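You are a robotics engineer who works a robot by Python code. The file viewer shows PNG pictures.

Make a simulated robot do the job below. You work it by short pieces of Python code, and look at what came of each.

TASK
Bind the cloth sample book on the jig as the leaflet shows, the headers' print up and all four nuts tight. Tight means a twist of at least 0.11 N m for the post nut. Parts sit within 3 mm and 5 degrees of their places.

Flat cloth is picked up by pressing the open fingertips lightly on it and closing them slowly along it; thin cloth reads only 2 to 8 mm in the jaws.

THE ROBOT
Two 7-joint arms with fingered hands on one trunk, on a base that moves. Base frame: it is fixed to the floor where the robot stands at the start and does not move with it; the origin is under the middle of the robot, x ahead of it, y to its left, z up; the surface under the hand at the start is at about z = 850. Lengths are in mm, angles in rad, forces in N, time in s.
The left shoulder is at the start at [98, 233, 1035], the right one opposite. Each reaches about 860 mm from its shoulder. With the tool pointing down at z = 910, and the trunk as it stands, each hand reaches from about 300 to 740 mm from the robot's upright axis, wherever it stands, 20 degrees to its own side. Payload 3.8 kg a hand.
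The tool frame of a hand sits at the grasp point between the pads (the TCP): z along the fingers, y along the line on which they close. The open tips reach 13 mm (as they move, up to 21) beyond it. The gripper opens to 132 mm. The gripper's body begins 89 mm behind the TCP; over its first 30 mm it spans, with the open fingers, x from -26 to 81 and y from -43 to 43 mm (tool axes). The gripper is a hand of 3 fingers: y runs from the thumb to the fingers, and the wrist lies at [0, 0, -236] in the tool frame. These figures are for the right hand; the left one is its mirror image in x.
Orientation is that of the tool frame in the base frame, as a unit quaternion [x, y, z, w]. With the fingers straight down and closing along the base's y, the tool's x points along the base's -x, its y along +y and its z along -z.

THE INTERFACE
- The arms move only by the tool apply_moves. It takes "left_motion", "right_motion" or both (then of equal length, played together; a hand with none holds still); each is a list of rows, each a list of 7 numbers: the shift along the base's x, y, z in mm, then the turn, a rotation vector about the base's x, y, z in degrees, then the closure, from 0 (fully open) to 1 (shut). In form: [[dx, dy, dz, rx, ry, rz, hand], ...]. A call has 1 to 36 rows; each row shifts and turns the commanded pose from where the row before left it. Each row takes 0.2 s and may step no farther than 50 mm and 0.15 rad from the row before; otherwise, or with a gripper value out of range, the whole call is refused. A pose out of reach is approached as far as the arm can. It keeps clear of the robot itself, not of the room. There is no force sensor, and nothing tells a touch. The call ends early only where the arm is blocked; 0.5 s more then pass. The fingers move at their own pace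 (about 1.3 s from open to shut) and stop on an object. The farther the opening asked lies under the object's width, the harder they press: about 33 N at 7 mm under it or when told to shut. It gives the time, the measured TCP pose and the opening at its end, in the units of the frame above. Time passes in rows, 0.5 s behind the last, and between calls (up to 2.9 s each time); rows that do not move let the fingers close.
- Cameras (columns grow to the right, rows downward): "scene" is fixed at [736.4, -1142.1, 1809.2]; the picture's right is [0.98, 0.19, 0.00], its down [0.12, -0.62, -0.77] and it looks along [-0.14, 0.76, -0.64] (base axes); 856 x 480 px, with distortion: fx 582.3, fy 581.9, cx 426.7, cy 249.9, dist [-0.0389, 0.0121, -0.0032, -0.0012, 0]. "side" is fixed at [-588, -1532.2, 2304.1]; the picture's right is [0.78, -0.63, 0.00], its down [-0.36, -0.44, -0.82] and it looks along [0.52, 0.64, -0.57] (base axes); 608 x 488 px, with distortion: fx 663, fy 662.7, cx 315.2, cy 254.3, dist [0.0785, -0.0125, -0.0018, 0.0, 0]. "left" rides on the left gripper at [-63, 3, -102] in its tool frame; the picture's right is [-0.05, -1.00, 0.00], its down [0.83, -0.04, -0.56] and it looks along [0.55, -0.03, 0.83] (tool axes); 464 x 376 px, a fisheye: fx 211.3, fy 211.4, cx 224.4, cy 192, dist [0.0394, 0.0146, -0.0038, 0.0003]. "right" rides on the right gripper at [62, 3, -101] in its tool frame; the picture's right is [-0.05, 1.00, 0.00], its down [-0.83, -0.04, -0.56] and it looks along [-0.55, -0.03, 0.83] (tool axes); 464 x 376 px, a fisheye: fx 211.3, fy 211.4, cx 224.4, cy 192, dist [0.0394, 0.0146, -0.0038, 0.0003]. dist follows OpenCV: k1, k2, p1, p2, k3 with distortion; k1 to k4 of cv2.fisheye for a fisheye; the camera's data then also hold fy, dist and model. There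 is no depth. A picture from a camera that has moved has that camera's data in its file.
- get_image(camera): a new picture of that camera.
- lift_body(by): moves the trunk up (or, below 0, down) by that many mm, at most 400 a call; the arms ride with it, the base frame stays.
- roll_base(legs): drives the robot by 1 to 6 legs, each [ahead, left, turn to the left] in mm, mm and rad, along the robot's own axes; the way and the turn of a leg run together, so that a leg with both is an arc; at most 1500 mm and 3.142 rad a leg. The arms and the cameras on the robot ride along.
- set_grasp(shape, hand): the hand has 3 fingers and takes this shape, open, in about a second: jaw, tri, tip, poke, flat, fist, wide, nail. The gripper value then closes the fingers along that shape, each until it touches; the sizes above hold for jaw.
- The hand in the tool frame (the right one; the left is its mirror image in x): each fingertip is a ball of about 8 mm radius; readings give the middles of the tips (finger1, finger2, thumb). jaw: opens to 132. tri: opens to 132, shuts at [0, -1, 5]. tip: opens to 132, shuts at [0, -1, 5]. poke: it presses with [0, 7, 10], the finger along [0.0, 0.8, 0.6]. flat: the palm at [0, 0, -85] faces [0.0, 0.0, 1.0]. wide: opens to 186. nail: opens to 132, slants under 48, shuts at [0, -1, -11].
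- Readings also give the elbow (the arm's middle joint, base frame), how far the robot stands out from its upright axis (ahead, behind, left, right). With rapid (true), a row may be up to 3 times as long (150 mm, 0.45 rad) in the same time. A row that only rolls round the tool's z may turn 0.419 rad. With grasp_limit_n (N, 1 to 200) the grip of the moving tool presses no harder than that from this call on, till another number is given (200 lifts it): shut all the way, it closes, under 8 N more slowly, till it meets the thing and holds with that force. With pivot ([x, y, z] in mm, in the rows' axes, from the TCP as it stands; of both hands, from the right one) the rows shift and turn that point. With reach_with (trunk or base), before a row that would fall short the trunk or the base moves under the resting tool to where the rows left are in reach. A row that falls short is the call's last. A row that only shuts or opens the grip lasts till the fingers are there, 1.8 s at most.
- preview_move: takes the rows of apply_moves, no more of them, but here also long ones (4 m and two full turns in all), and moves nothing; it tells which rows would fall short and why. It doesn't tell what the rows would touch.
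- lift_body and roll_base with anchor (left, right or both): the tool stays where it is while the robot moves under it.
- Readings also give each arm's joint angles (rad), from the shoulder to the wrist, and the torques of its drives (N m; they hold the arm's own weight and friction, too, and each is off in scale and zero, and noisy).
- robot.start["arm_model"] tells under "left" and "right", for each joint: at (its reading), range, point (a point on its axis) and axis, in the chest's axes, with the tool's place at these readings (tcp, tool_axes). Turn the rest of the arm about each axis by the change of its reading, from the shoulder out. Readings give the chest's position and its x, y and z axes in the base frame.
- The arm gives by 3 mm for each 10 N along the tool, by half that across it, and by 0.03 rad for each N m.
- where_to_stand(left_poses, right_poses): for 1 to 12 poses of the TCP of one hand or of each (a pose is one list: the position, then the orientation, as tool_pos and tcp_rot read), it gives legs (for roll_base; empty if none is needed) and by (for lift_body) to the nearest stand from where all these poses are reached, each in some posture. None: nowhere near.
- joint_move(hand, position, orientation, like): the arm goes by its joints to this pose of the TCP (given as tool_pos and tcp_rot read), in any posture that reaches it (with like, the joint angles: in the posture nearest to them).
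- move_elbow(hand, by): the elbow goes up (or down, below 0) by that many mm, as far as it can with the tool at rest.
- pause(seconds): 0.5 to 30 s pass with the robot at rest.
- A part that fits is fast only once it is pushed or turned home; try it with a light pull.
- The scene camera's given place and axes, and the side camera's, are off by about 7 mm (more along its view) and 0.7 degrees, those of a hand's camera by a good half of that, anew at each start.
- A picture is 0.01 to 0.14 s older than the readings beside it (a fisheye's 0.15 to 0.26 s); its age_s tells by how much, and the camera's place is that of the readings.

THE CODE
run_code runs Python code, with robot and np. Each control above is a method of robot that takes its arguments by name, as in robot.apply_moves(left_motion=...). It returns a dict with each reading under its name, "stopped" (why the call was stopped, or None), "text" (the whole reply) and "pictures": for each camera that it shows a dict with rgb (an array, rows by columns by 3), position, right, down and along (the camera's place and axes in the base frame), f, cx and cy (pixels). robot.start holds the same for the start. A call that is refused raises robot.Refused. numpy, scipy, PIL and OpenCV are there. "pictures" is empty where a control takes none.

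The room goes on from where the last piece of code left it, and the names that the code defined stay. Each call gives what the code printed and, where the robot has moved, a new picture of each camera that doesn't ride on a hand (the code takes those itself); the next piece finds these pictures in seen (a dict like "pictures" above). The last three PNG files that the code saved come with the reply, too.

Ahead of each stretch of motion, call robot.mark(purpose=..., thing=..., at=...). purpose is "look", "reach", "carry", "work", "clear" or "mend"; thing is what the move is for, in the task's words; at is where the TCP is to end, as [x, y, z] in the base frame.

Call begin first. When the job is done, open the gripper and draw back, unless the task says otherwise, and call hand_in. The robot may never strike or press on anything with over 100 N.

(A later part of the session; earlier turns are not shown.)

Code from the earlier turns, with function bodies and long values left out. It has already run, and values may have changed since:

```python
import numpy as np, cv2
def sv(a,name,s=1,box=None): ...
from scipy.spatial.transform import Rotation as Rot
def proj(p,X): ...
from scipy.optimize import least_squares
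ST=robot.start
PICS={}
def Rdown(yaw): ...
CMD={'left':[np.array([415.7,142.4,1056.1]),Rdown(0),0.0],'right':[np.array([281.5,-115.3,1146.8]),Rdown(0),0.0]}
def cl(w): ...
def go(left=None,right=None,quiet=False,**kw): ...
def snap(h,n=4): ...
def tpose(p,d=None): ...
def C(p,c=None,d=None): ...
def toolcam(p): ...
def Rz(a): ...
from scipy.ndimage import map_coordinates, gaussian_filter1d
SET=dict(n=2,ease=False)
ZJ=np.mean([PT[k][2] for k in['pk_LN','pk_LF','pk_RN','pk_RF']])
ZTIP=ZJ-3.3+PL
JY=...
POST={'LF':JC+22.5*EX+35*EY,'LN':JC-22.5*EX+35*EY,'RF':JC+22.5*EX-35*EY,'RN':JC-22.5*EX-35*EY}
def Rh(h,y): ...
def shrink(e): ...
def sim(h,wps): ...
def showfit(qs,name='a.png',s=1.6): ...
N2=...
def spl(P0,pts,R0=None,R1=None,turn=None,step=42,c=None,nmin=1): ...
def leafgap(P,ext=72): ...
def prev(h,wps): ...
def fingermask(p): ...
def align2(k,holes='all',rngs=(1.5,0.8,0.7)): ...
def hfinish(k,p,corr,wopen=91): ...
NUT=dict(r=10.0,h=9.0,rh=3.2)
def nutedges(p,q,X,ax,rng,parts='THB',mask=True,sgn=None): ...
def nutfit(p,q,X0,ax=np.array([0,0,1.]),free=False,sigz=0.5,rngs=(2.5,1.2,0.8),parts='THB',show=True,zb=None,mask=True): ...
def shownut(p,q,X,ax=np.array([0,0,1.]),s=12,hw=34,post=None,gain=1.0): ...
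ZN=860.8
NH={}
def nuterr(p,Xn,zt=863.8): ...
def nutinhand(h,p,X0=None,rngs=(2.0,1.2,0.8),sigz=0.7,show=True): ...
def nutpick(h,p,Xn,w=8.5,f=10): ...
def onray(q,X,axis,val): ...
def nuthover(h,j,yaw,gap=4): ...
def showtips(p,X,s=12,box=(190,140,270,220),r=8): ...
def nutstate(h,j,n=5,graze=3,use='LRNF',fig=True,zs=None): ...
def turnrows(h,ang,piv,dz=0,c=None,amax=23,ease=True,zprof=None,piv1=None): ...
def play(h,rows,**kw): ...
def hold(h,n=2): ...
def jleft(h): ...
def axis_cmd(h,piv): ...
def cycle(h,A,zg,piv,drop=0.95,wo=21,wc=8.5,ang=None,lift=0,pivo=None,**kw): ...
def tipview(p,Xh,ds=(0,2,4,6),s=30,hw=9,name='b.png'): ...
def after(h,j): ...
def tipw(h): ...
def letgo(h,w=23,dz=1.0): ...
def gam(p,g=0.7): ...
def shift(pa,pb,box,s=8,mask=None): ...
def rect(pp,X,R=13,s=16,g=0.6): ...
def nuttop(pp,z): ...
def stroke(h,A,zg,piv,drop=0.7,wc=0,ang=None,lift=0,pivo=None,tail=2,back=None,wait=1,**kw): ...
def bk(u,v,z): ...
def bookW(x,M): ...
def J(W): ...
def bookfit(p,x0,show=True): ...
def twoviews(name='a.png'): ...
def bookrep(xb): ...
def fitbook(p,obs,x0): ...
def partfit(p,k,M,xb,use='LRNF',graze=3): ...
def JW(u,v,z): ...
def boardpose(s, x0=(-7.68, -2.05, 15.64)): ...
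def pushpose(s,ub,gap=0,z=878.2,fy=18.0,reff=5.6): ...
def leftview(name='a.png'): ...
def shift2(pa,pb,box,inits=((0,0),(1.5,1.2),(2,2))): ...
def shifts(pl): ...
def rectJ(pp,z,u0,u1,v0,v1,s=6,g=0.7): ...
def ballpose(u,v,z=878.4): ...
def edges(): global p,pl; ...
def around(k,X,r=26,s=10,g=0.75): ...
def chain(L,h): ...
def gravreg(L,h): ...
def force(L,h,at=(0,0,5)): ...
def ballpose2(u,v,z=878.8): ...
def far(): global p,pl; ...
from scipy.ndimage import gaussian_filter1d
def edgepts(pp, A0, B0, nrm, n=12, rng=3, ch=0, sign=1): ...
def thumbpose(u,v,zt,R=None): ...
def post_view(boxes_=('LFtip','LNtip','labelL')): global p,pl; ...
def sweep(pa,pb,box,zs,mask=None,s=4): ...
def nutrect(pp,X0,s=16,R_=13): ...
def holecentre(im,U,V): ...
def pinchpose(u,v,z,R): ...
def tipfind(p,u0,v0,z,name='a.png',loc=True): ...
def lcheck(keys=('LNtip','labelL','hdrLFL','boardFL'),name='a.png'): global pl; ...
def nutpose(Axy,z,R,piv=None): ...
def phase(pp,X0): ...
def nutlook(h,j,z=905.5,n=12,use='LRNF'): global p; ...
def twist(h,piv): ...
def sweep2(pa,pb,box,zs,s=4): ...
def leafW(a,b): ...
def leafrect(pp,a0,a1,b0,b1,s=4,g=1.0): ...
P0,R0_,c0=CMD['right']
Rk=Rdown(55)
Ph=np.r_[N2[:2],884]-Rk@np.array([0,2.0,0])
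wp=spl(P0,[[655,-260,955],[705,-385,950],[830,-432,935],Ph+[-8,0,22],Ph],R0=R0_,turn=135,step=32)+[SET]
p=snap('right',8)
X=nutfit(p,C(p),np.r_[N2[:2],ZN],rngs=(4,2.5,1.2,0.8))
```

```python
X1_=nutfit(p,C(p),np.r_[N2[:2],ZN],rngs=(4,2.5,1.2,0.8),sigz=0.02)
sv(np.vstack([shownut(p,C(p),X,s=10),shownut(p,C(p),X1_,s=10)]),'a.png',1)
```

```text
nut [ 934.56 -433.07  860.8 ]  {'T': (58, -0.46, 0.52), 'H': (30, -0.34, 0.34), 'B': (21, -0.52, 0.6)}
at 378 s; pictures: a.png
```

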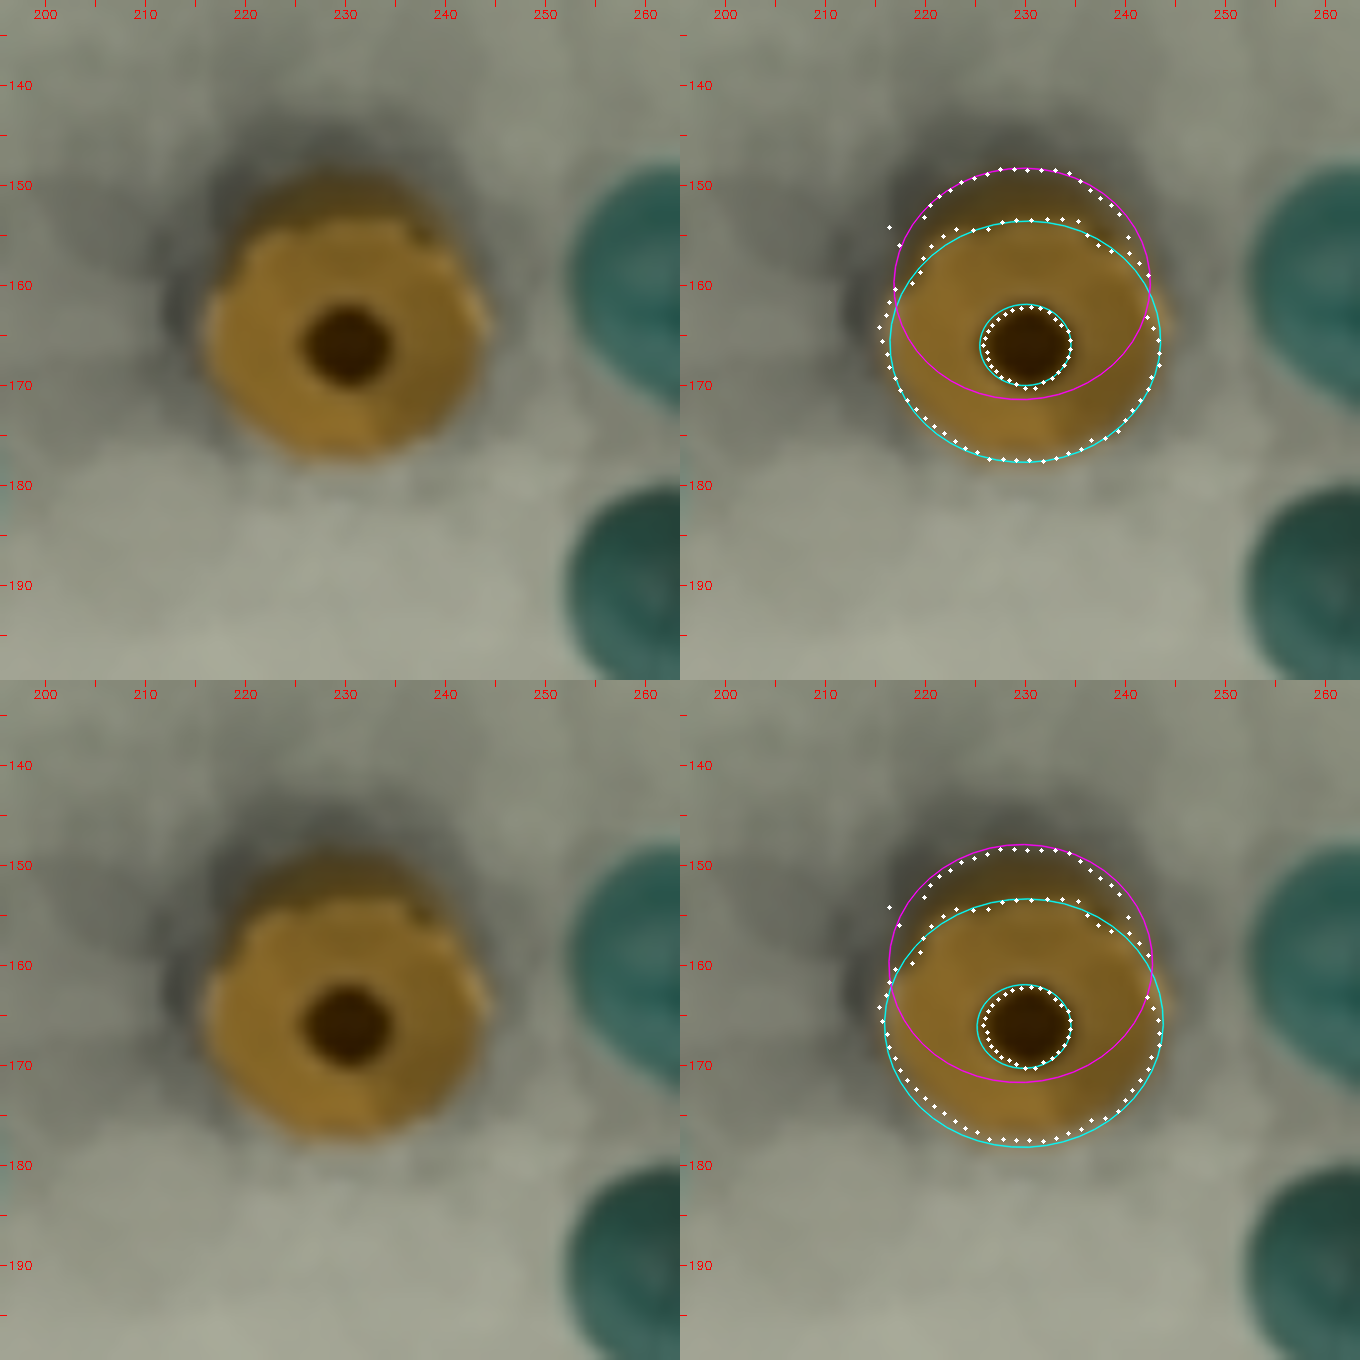

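```python
P,R=tpose(p); G=np.r_[X1_[:2],864.6]-R@np.array([0,2.0,0]); d=G-P; print(d); dd=np.r_[shrink(d[:2]),d[2]]
go(right=[dict(d=[dd[0],dd[1],-7],c=cl(30),n=1),dict(d=(0,0,dd[2]+7+2.5),c=cl(27),n=2,ease=False),dict(d=(0,0,-2.5),n=1),SET])
p1=snap('right',6); X1=nutfit(p1,toolcam(p1),[0,2,3.8],ax=np.array([0,0,-1.]),sigz=0.05); print(force(ST,'right')[0])
sv(shownut(p1,toolcam(p1),X1,ax=np.array([0,0,-1.]),s=10),'b.png',1)
```

```text
[ -0.93   2.54 -19.7 ]
right t 379.4 pos [ 934.3 -434.1  865.6] err [-0.28  0.61  1.3 ] rot err [ 0.31 -0.1   0.03] yaw 55.0 w 26.9 tips [[13.3, 21.9, 4.6], [-11.9, 21.3, 4.8], [0.0, -22.6, 4.1]] q [1.25, 1.637, -1.141, 1.21, 1.805, -1.342, -2.126] tau [8.94, 10.86, 5.0, -1.17, -0.04, -0.09, 0.06] stop None
nut [-0.52 -0.4   3.81]  {'T': (60, -0.18, 0.31), 'H': (30, -0.25, 0.25), 'B': (23, 0.02, 0.18)}
[-0.1 -0.1 -1.4]
at 379 s; pictures: scene, side, b.png
```

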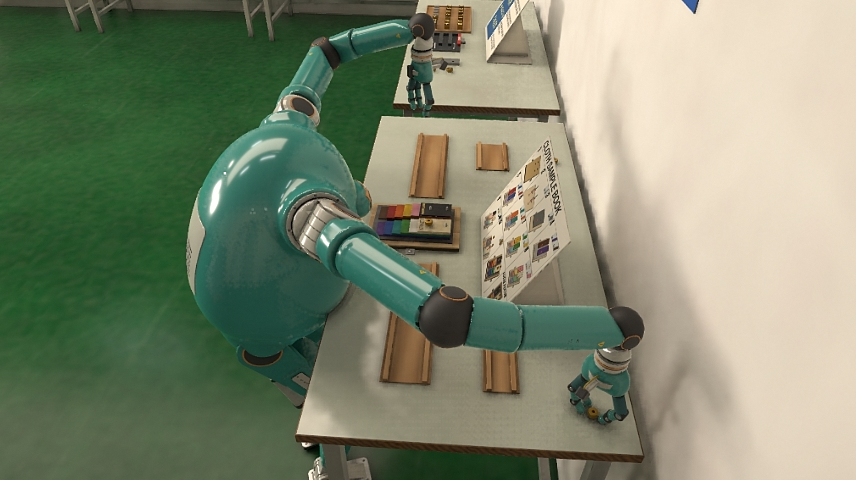

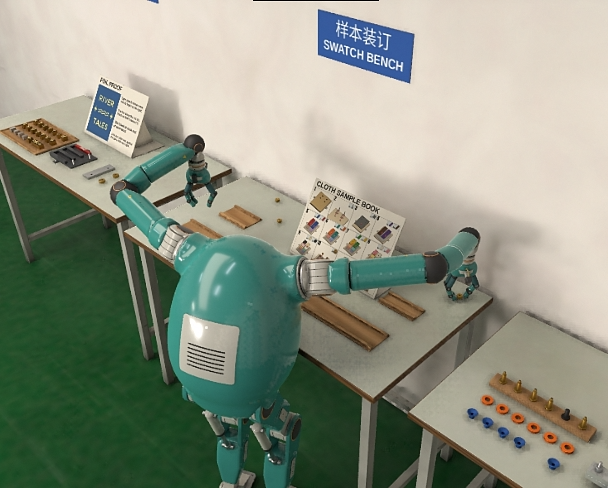

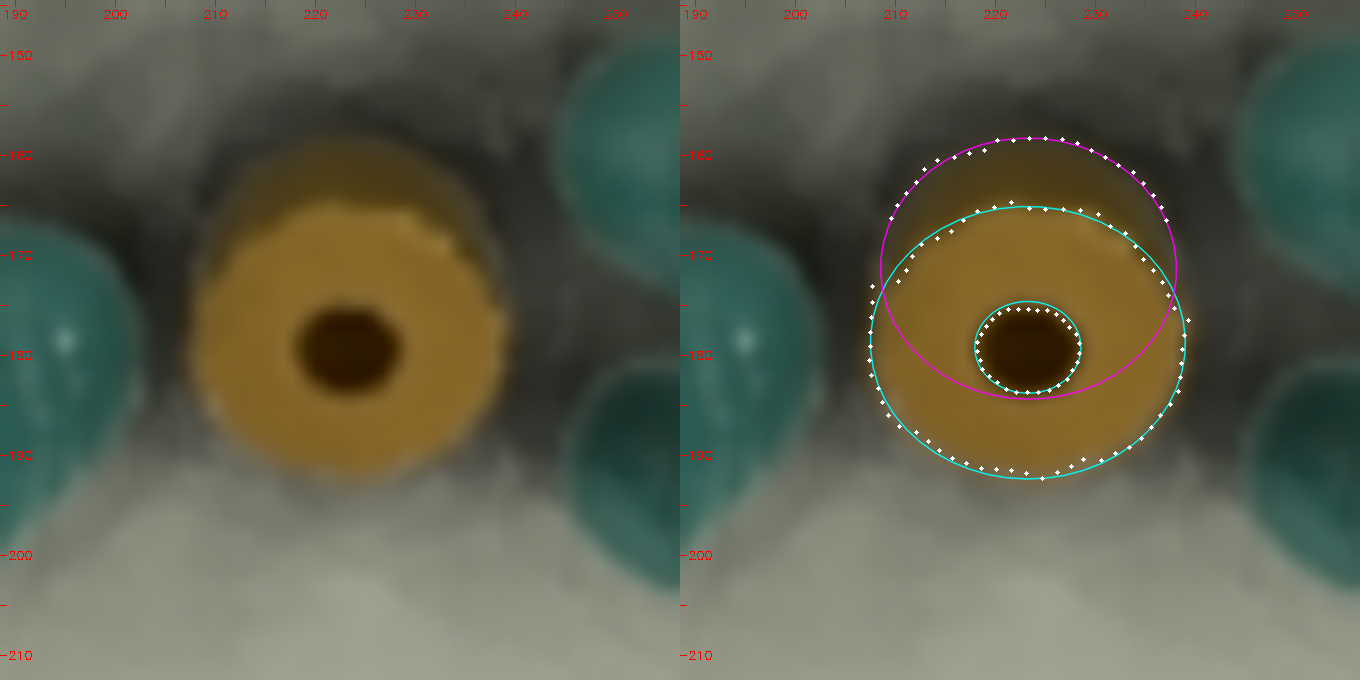

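```python
Rk=CMD['right'][1]
go(right=[dict(d=np.array([0,0,-1.2])+Rk@[0,-1.2,0],n=1),dict(n=1),dict(c=cl(8.5),n=1),dict(n=1)])
p1=snap('right',6); X1=nutfit(p1,toolcam(p1),[-0.5,2.3,3.0],ax=np.array([0,0,-1.]),sigz=0.3); print(force(ST,'right')[0])
robot.mark(purpose='carry',thing='second post nut',at=[float(x) for x in np.r_[POST['RF'][:2],909]])
go(right=[dict(d=(0,0,4),n=1),dict(d=(0,0,14),n=2,ease=False),dict(n=1)])
p2=snap('right',6); X2=nutfit(p2,toolcam(p2),X1,ax=np.array([0,0,-1.]),sigz=0.5)
sv(np.vstack([shownut(p1,toolcam(p1),X1,ax=np.array([0,0,-1.]),s=9),shownut(p2,toolcam(p2),X2,ax=np.array([0,0,-1.]),s=9)]),'a.png',1)
```

```text
right t 380.7 pos [ 933.9 -434.7  865. ] err [-1.66  0.69  1.9 ] rot err [ 0.31 -0.35  0.03] yaw 55.0 w 13.1 tips [[11.9, 14.5, 5.5], [-11.4, 13.9, 5.5], [-0.9, -16.1, 4.6]] q [1.25, 1.634, -1.14, 1.203, 1.801, -1.342, -2.129] tau [7.81, 9.5, 4.24, -0.72, 0.12, -0.13, 0.06] stop None
nut [-0.61  2.08  3.37]  {'T': (26, -0.36, 0.45), 'H': (30, -0.25, 0.25), 'B': (14, 0.2, 0.2)}
[-0.5  0.5 -4.4]
right t 381.7 pos [ 933.9 -433.8  882.7] err [-1.66  1.59  1.6 ] rot err [ 0.21 -0.15  0.18] yaw 55.2 w 11.3 tips [[12.0, 14.2, 5.0], [-12.1, 12.0, 3.8], [-0.2, -12.6, 4.1]] q [1.269, 1.655, -1.124, 1.215, 1.801, -1.381, -2.126] tau [9.57, 10.93, 5.6, -1.26, 0.0, -0.12, 0.05] stop None
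nut [-1.67  2.87  4.19]  {'T': (20, -0.3, 0.5), 'H': (29, -0.11, 0.11), 'B': (13, 0.09, 0.11)}
at 382 s; pictures: scene, side, a.png
```

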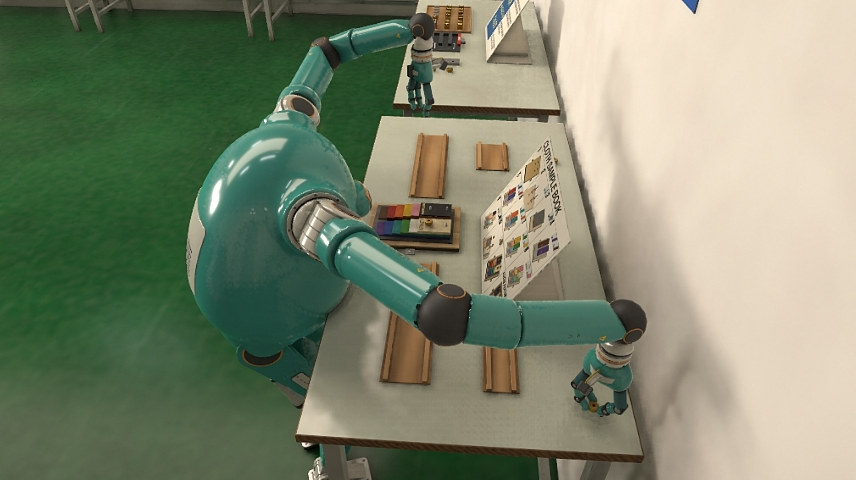

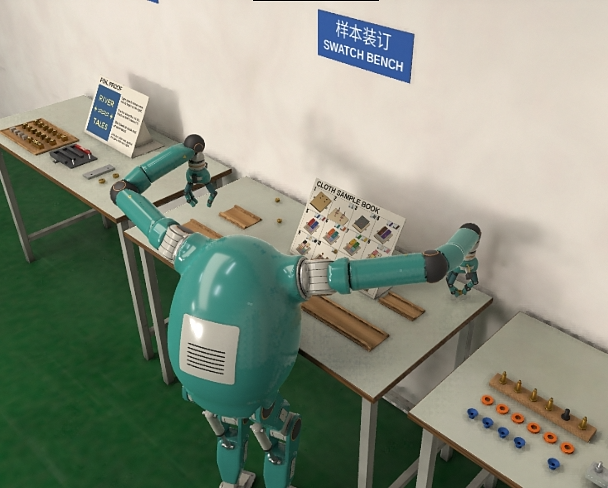

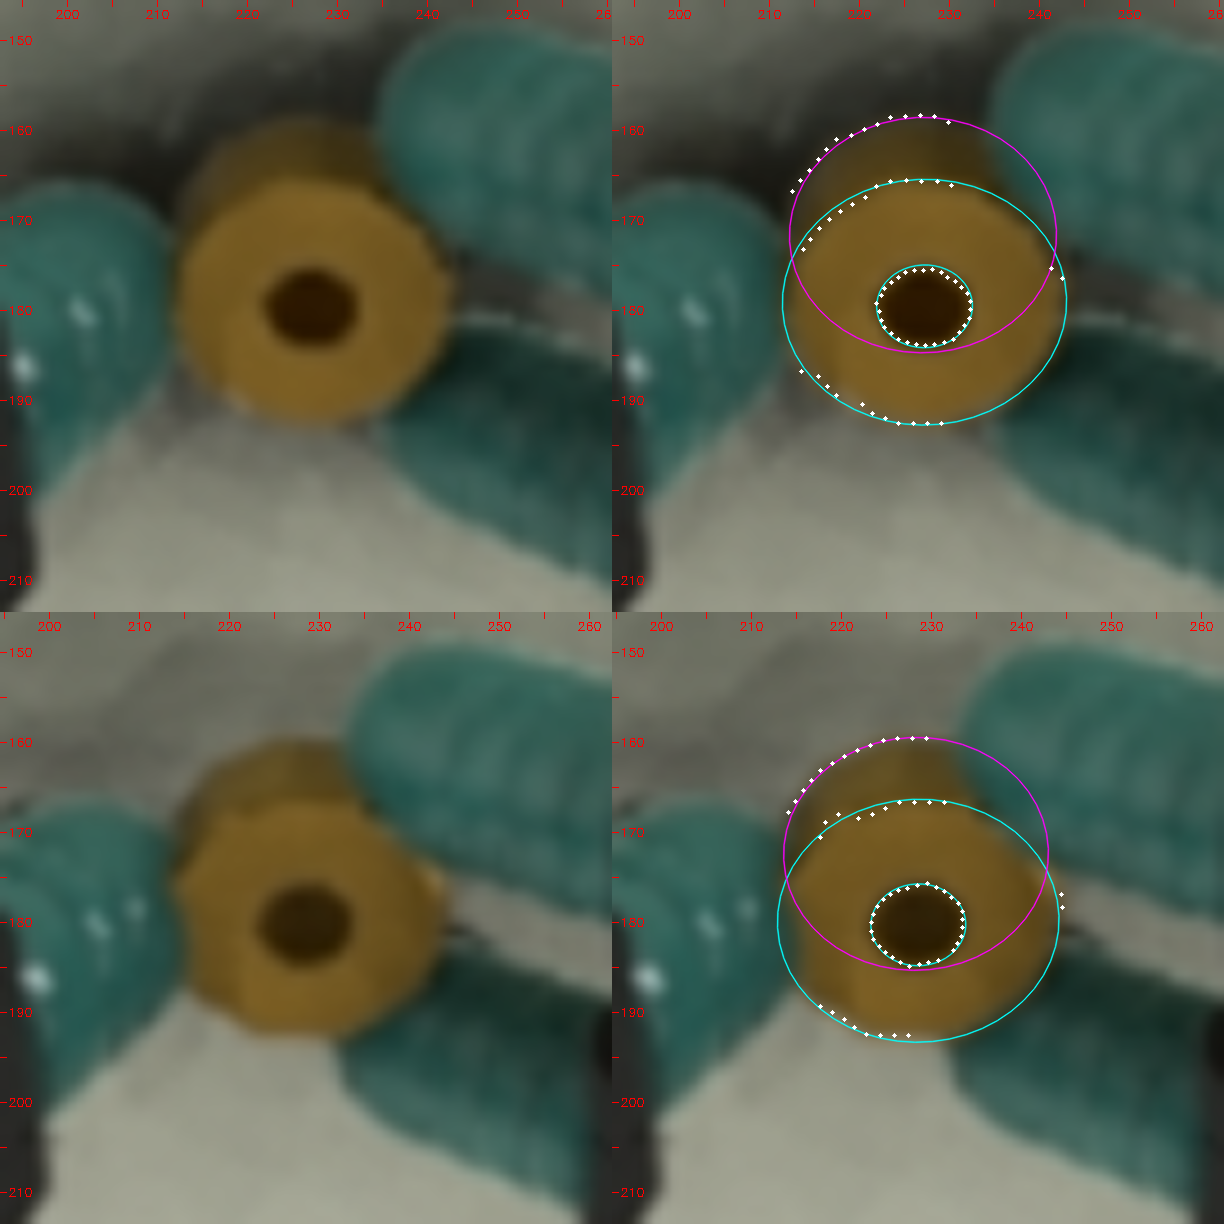

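```python
NH['right']=np.array([-1.1,2.9,3.4])
Ph,Rh_=nuthover('right','RF',200,gap=4.5); Ph=Ph+[1.0,0.2,0]
P0,R0_,c0=CMD['right']
wp=spl(P0,[P0+[-25,0,28],[830,-432,938],[705,-385,952],[655,-255,965],[625,-135,958],[582,-10,945],Ph+[0,-4,14]],R0=R0_,turn=145,step=38)+[dict(P=Ph+[0,0,5],n=1),dict(P=Ph,n=1),SET]
print(len(wp),[round(leafgap(x,45)) for x in sim('right',wp)]); prev('right',wp)
go(right=wp)
p,Xh,W,Wp=nutstate('right','RF',n=8)
```

```text
23 [177, 173, 167, 158, 145, 128, 106, 75, 49, 55, 61, 65, 67, 69, 72, 77, 81, 86, 88, 90, 85, 82, 82, 82]
24 rows: every row is in reach
right fingertips at the last pose, as now bent (base frame): [[577.0, 48.0, 915.0], [554.0, 42.0, 916.0], [557.0, 70.0, 916.0]]
right t 386.6 pos [560.6  57.1 918.7] err [-2.09  0.19 -0.51] rot err [-0.25  0.07 -0.19] yaw -160.2 w 11.2 tips [[12.1, 13.5, 5.2], [-12.1, 12.0, 3.8], [-0.2, -12.6, 4.1]] q [1.756, 0.607, -1.124, 1.895, 1.541, -1.714, -2.885] tau [14.38, 3.67, 6.19, 0.23, -0.04, -0.02, 0.03] stop None
  locjig2 R212 d [-1.1  -0.22  0.98] [0.02 0.1  0.15] true-cmd [-3.05  0.86  0.88]
  TCP [559.64  57.77 920.09] yaw -160.0 tilt [-0.22 -0.2 ] | nut in hand [-1.54  2.46  3.4 ] nut-post [-2.63  1.31] bottom-tip 5.39 | if on post: top 920.14 side 2.10 tau7 0.03 w 11.2
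at 387 s; pictures: scene, side, a.png
```

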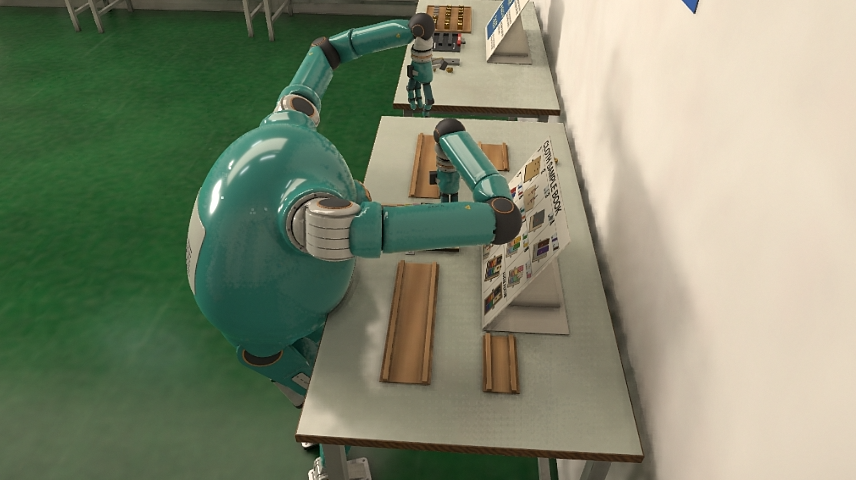

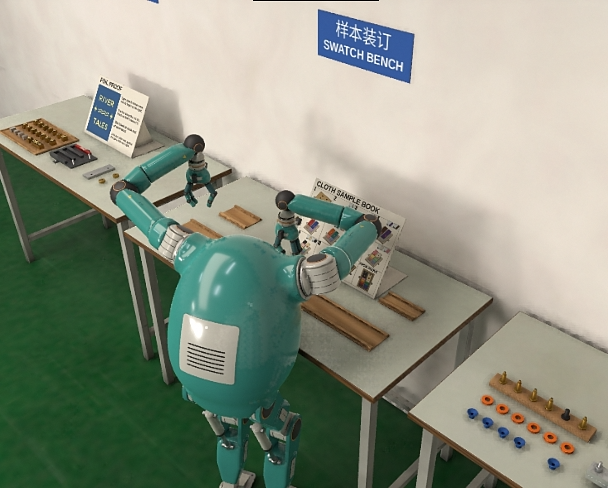

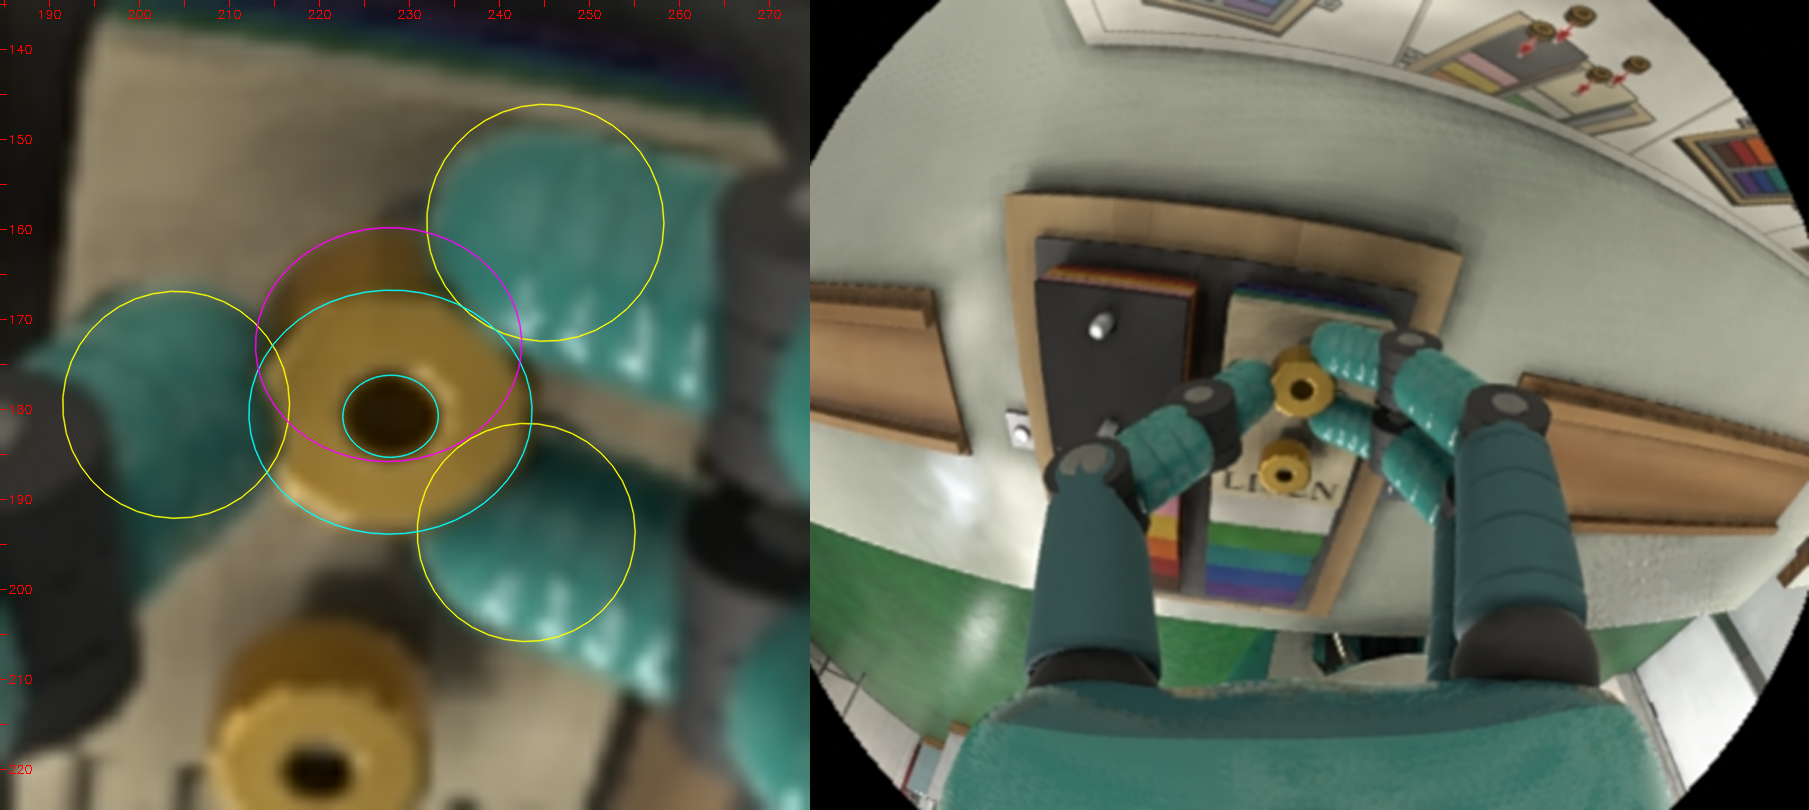

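```python
print(J(np.r_[POST['RF'][:2],0]))
POST['RF']=np.r_[JW(0,-35.4,0)[:2],POST['RF'][2:]] if len(POST['RF'])>2 else JW(0,-35.4,0)[:2]
NH['right']=np.array([-1.0,2.5,2.5])
go(right=[dict(d=[1.9,-1.5,-2.5],n=1),dict(d=[0,0,-2.0],n=1),SET])
p,Xh,W,Wp=nutstate('right','RF',n=8)
```

```text
[   0.    -35.   -864.06]
right t 387.5 pos [562.8  55.6 915. ] err [-1.79  0.19  0.29] rot err [-0.27  0.19 -0.19] yaw -160.2 w 11.2 tips [[12.1, 13.5, 5.2], [-12.1, 12.0, 3.8], [-0.2, -12.6, 4.1]] q [1.745, 0.613, -1.127, 1.901, 1.532, -1.709, -2.889] tau [14.88, 3.64, 6.14, 0.48, -0.03, -0.06, 0.06] stop None
  locjig2 R213 d [0.43 0.15 0.82] [0.06 0.11 0.08] true-cmd [-0.98  0.87  0.73]
  TCP [563.62  56.29 915.44] yaw -160.1 tilt [-0.35 -0.15] | nut in hand [-1.    2.47  2.5 ] nut-post [1.81 0.4 ] bottom-tip 1.64 | if on post: top 909.90 side 0.21 tau7 0.06 w 11.2
at 388 s; pictures: scene, side, a.png
```

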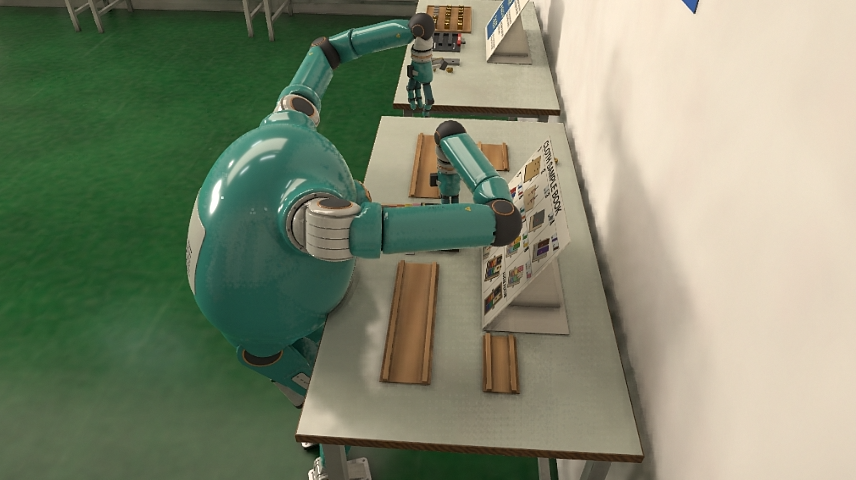

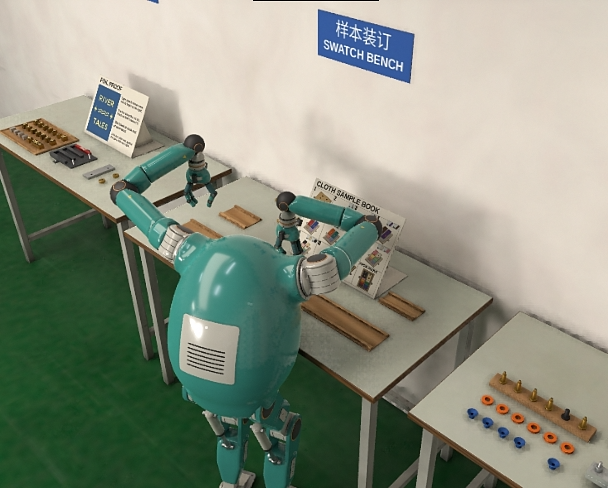

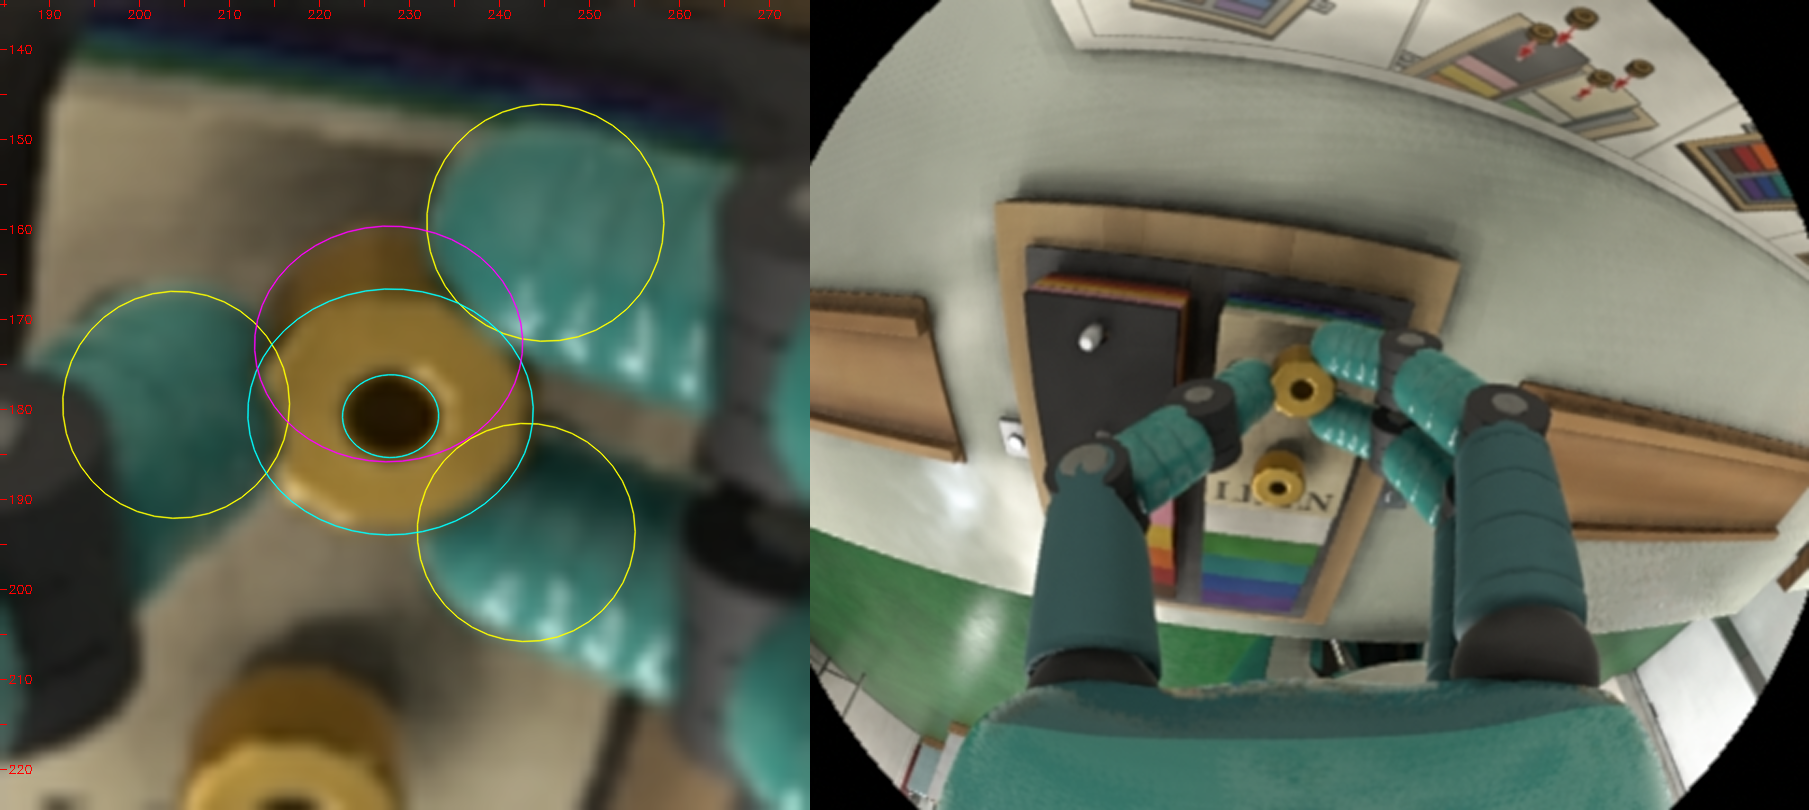

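```python
go(right=[dict(d=[-0.7,-0.2,-0.9],n=1),SET])
p,Xh,W,Wp=nutstate('right','RF',n=8,fig=False)
```

```text
right t 388.2 pos [562.5  56.9 914.8] err [-1.39  1.69  0.99] rot err [-0.27  0.19 -0.19] yaw -160.2 w 11.3 tips [[12.1, 13.5, 5.2], [-12.1, 12.0, 3.8], [-0.2, -12.6, 4.1]] q [1.745, 0.613, -1.129, 1.901, 1.531, -1.709, -2.889] tau [14.73, 2.69, 5.97, 0.33, 0.01, -0.07, 0.04] stop None
  locjig2 R214 d [-4.69 -1.85 -0.05] [0.04 0.07 0.13] true-cmd [-5.68  0.31  0.89]
  TCP [558.22  55.52 914.71] yaw -160.1 tilt [-0.28 -0.2 ] | nut in hand [-1.06  2.45  2.5 ] nut-post [-3.66 -0.37] bottom-tip 0.91 | if on post: top 918.18 side 0.85 tau7 0.04 w 11.3
at 388 s; pictures: scene, side
```

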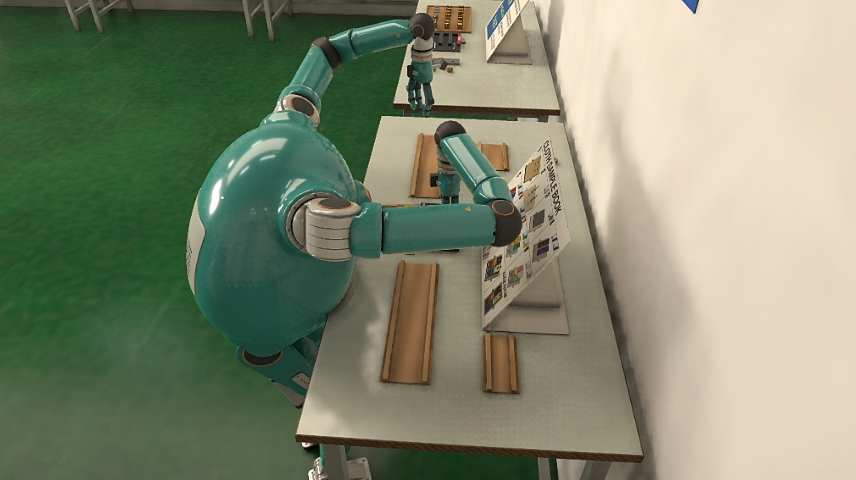

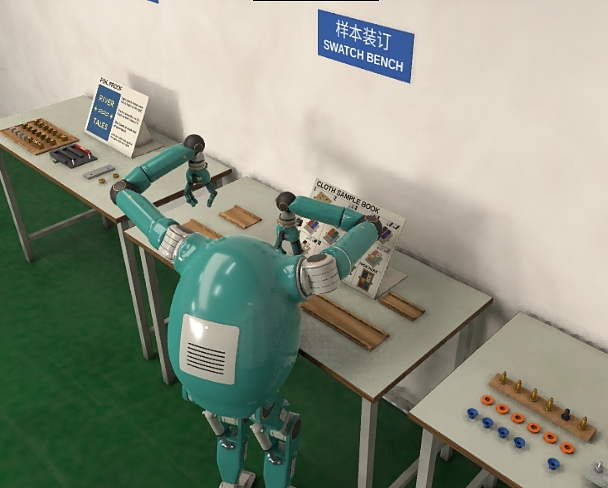

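```python
showfit([PICS[k] for k in('R212','R213','R214')],'b.png',1.3)
ims=[]
for k in('R212','R213','R214'):
    pp=PICS[k]; pp['d']=np.zeros(6); print(k,'prior TCP',tpose(pp)[0])
    ims.append(np.hstack([rectJ(pp,ZJ,25,49,78,102,s=14),rectJ(pp,ZJ,25,49,-102,-78,s=14),rectJ(pp,901.3,-12,12,23,47,s=14),rectJ(pp,905.8,-57,-33,-47,-23,s=14)]))
    for i in range(4): cv2.drawMarker(ims[-1],(168+336*i,168),(255,0,0),0,20)
sv(np.vstack(ims),'a.png',1)
```

```text
R212 prior TCP [560.73  57.99 919.11]
R213 prior TCP [563.18  56.13 914.62]
R214 prior TCP [562.91  57.37 914.75]
at 388 s; pictures: b.png, a.png
```

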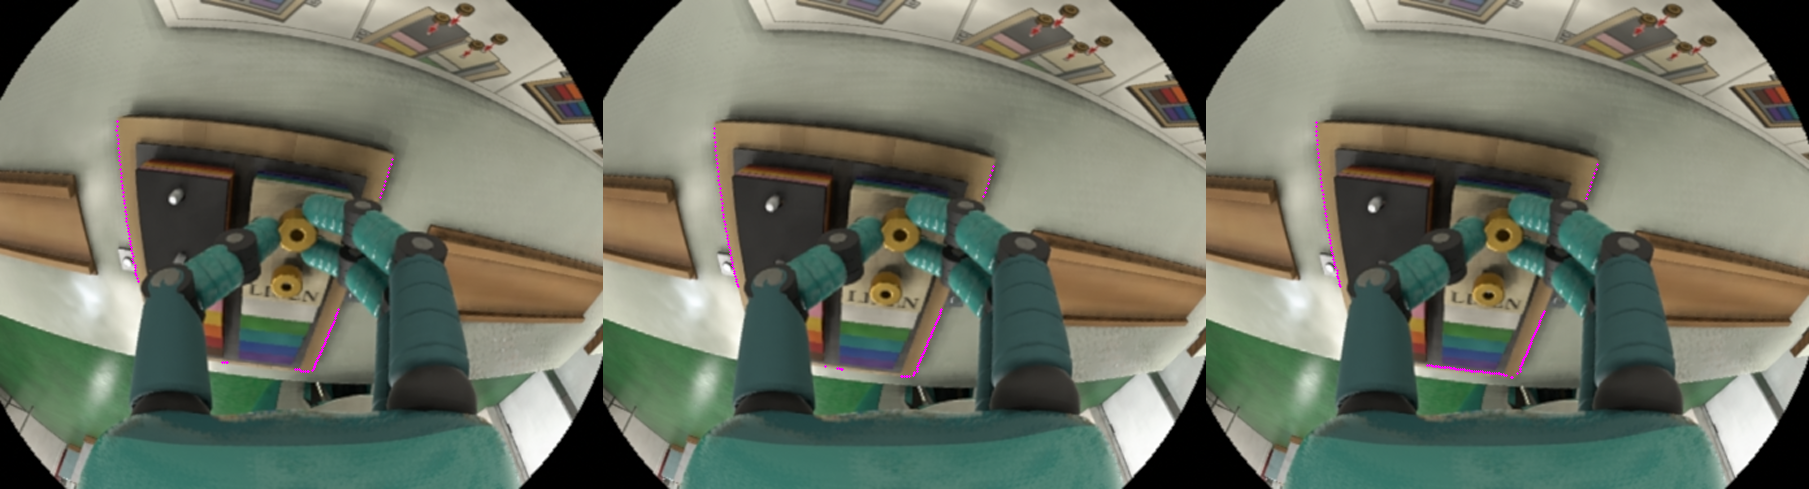

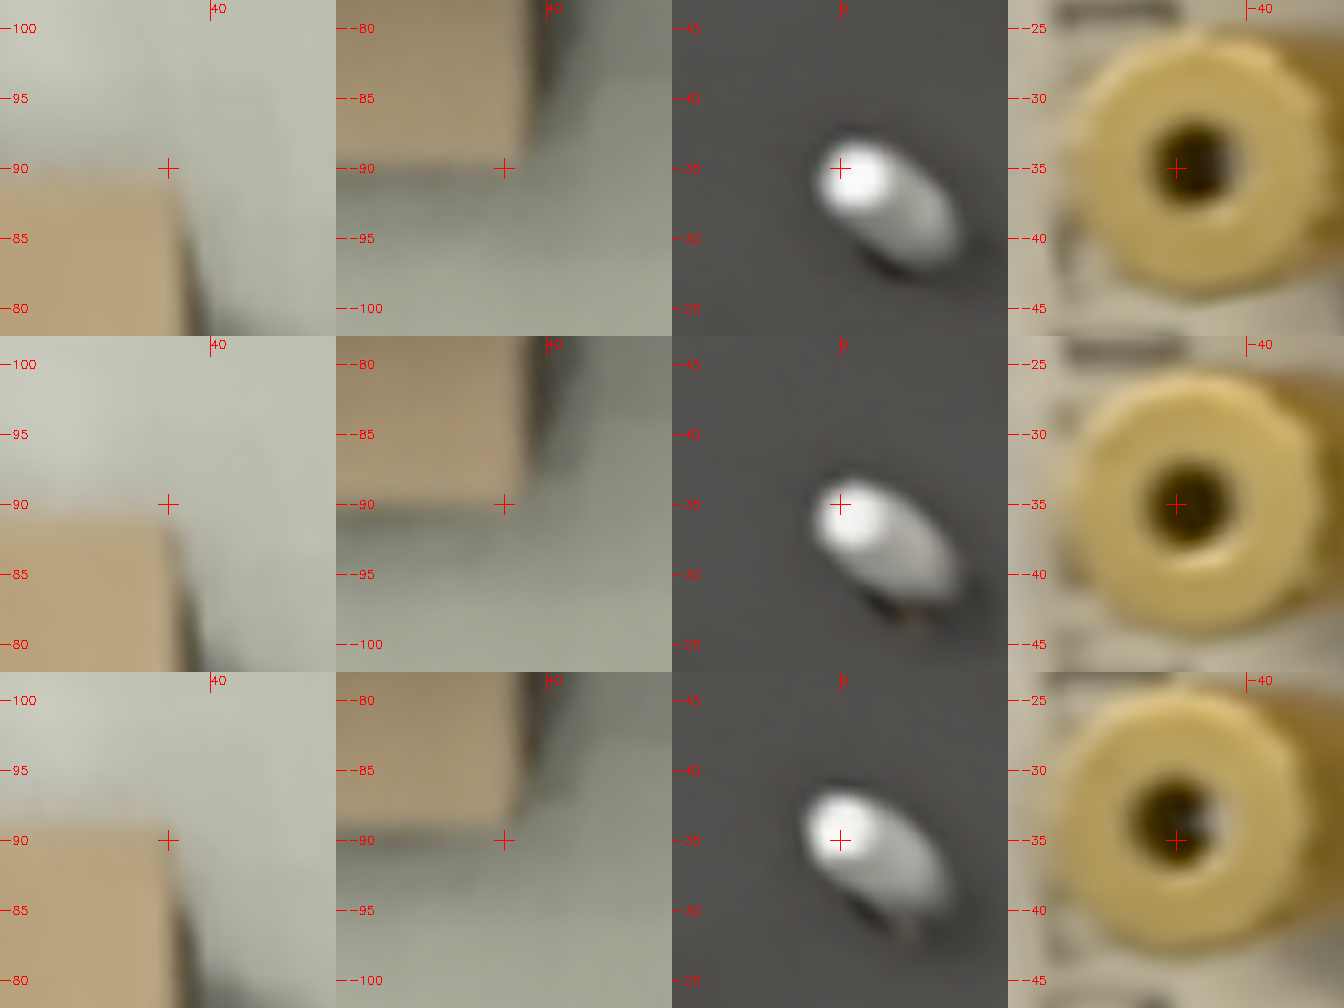

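```python
def locjig3(pp,show=True,it=3):
    pp['d']=np.zeros(6); im=pp['rgb'].astype(float); ch=im[...,0]-im[...,2]; P0_,R0__=tpose(pp)
    E=[(np.array([u,90.]),np.array([0,1.])) for u in np.arange(-150,33,4)]+[(np.array([u,-90.]),np.array([0,-1.])) for u in np.arange(-150,33,4)]+[(np.array([37.,v]),np.array([1.,0])) for v in np.arange(-86,87,3)]+[(np.array([-207.5,v]),np.array([-1.,0])) for v in np.arange(-86,87,6)]
    for rng in (4,2.5,1.5)[:it]:
        q=C(pp); o=np.array(q['position']); obs=[]
        for x,nn in E:
            X=JW(x[0],x[1],ZJ); N=Rz(JY)@np.r_[nn,0]; s=np.arange(-rng-2,rng+2,0.1); uv=proj(q,X+s[:,None]*N)
            if uv.min()<3 or uv[:,0].max()>460 or uv[:,1].max()>372 or np.hypot(*(uv[0]-[224,192]))>225: continue
            sc=np.linalg.norm(uv[-1]-uv[0])/(s[-1]-s[0])
            if sc<0.6: continue
            col=np.array([map_coordinates(im[...,c],uv[:,::-1].T,order=1) for c in range(3)]).T; pr=gaussian_filter1d(col[:,0]-col[:,2],4/sc)
            d=-np.gradient(pr); i=np.argmax(d[20:-20])+20
            a,b=col[max(i-20,0)],col[min(i+19,len(s)-1)]
            if not(a[0]>a[1]>a[2] and a[0]-a[2]>22) or b[1]-b[0]>12 or (a[0]-a[2])-(b[0]-b[2])<12: continue
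            obs.append((X+s[i]*N-o,X,N,sc))
        D=np.array([b[0] for b in obs]); Xs=np.array([b[1] for b in obs]); Ns=np.array([b[2] for b in obs]); sc=np.array([b[3] for b in obs]); P,R=tpose(pp); d0=pp['d'].copy()
        def f(x):
            Rr=Rot.from_rotvec(x[3:6]-d0[3:]).as_matrix(); oo=P0_+x[:3]+Rr@(o-P); DD=D@Rr.T; W=oo+DD*((ZJ-oo[2])/DD[:,2])[:,None]
            return np.r_[((W-Xs)*Ns).sum(1)*sc/0.35/2.5,x[:2]/1.5,x[2]/0.7,x[3:5]/0.0015,x[5]/0.004]
        so=least_squares(f,d0,loss='soft_l1',f_scale=0.5,x_scale=[1,1,1,.003,.003,.003]); pp['d']=so.x
    pp['edgepts']=proj(q,D+o); Nj=(Ns@Rz(JY)).round()
    if show: print('  locjig3',pp['name'],'d',so.x[:3].round(2),np.degrees(so.x[3:]).round(2),'n LRFN',[(Nj[:,1]>0).sum(),(Nj[:,1]<0).sum(),(Nj[:,0]>0).sum(),(Nj[:,0]<0).sum()],'res px %.2f'%(np.median(np.abs(so.fun[:-6]))*0.875),'TCP',tpose(pp)[0].round(2))
for k in('R212','R213','R214','R205','R196','R202','R199'):
    old=tpose(PICS[k])[0]; locjig3(PICS[k]); print('     old',old)
showfit([PICS[k] for k in('R214','R205','R202')],'b.png',1.3)
def nutstate2(h,j,n=8,fig=False,pp=None):
    global p
    p=snap(h,n) if pp is None else pp; locjig3(p); P,R=tpose(p)
    Xh=nutfit(p,toolcam(p),NH[h],ax=np.array([0,0,-1.]),sigz=0.05,mask=False,parts='H',rngs=(2.5,1.5,1.0),show=False)
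    W=P+R@Xh; o=np.array(C(p)['position']); d=W-o; t=((POST[j][:2]-o[:2])@d[:2])/(d[:2]@d[:2]); Wp=o+d*t
    print('  true-cmd',P-CMD[h][0],'tilt',np.degrees(R[:2,2]),'| nut in hand',Xh,'nut-post',W[:2]-POST[j][:2],'bottom-tip %.2f'%(W[2]-NUT['h']-ZTIP),'| if on post: top %.2f side %.2f'%(Wp[2],np.linalg.norm(Wp[:2]-POST[j][:2])),'F',force(ST,h)[0])
    if fig:
        a=showtips(p,Xh,9,box=(185,135,275,225) if h=='right' else (180,140,270,230)); b=cv2.resize(p['rgb'],(int(464*810/376),810),interpolation=cv2.INTER_CUBIC); sv(np.hstack([a,b]),'a.png')
    return Xh,W,Wp
nutstate2('right','RF',pp=PICS['R214'])
```

```text
locjig3 R212 d [-1.43 -0.17  0.78] [-0.01  0.01 -0.13] n LRFN [np.int64(35), np.int64(26), np.int64(58), np.int64(0)] res px 0.12 TCP [559.3   57.82 919.89]
     old [560.73  57.99 919.11]
  locjig3 R213 d [-1.18  0.08  0.73] [-0.01  0.02 -0.16] n LRFN [np.int64(41), np.int64(27), np.int64(58), np.int64(0)] res px 0.13 TCP [562.    56.21 915.36]
     old [563.18  56.13 914.62]
  locjig3 R214 d [-0.76 -1.27 -0.14] [-0.02  0.   -0.11] n LRFN [np.int64(41), np.int64(26), np.int64(58), np.int64(0)] res px 0.11 TCP [562.15  56.1  914.61]
     old [562.91  57.37 914.75]
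  locjig3 R205 d [-0.89  0.43  0.42] [-0.03 -0.03 -0.07] n LRFN [np.int64(30), np.int64(30), np.int64(46), np.int64(5)] res px 0.11 TCP [516.66  52.9  906.3 ]
     old [516.8   53.08 906.4 ]
  locjig3 R196 d [ 0.36 -0.37 -0.16] [-0.    0.01  0.02] n LRFN [np.int64(46), np.int64(31), np.int64(58), np.int64(0)] res px 0.12 TCP [516.17  50.48 912.92]
     old [516.57  50.02 912.79]
  locjig3 R202 d [-0.06  0.25 -0.38] [-0.01 -0.    0.24] n LRFN [np.int64(44), np.int64(33), np.int64(11), np.int64(0)] res px 0.11 TCP [509.45  45.7  905.93]
     old [509.28  45.51 906.05]
  locjig3 R199 d [-0.21  0.56 -0.14] [-0.    0.02 -0.11] n LRFN [np.int64(20), np.int64(25), np.int64(58), np.int64(0)] res px 0.11 TCP [522.46  45.77 906.95]
     old [522.51  45.53 907.08]
  locjig3 R214 d [-0.76 -1.27 -0.14] [-0.02  0.   -0.11] n LRFN [np.int64(41), np.int64(26), np.int64(58), np.int64(0)] res px 0.11 TCP [562.15  56.1  914.61]
  true-cmd [-1.74  0.88  0.8 ] tilt [-0.21 -0.25] | nut in hand [-1.06  2.45  2.5 ] nut-post [0.27 0.21] bottom-tip 0.81 | if on post: top 911.59 side 0.11 F [-0.1 -0.1 -0.6]
at 388 s; pictures: b.png
```

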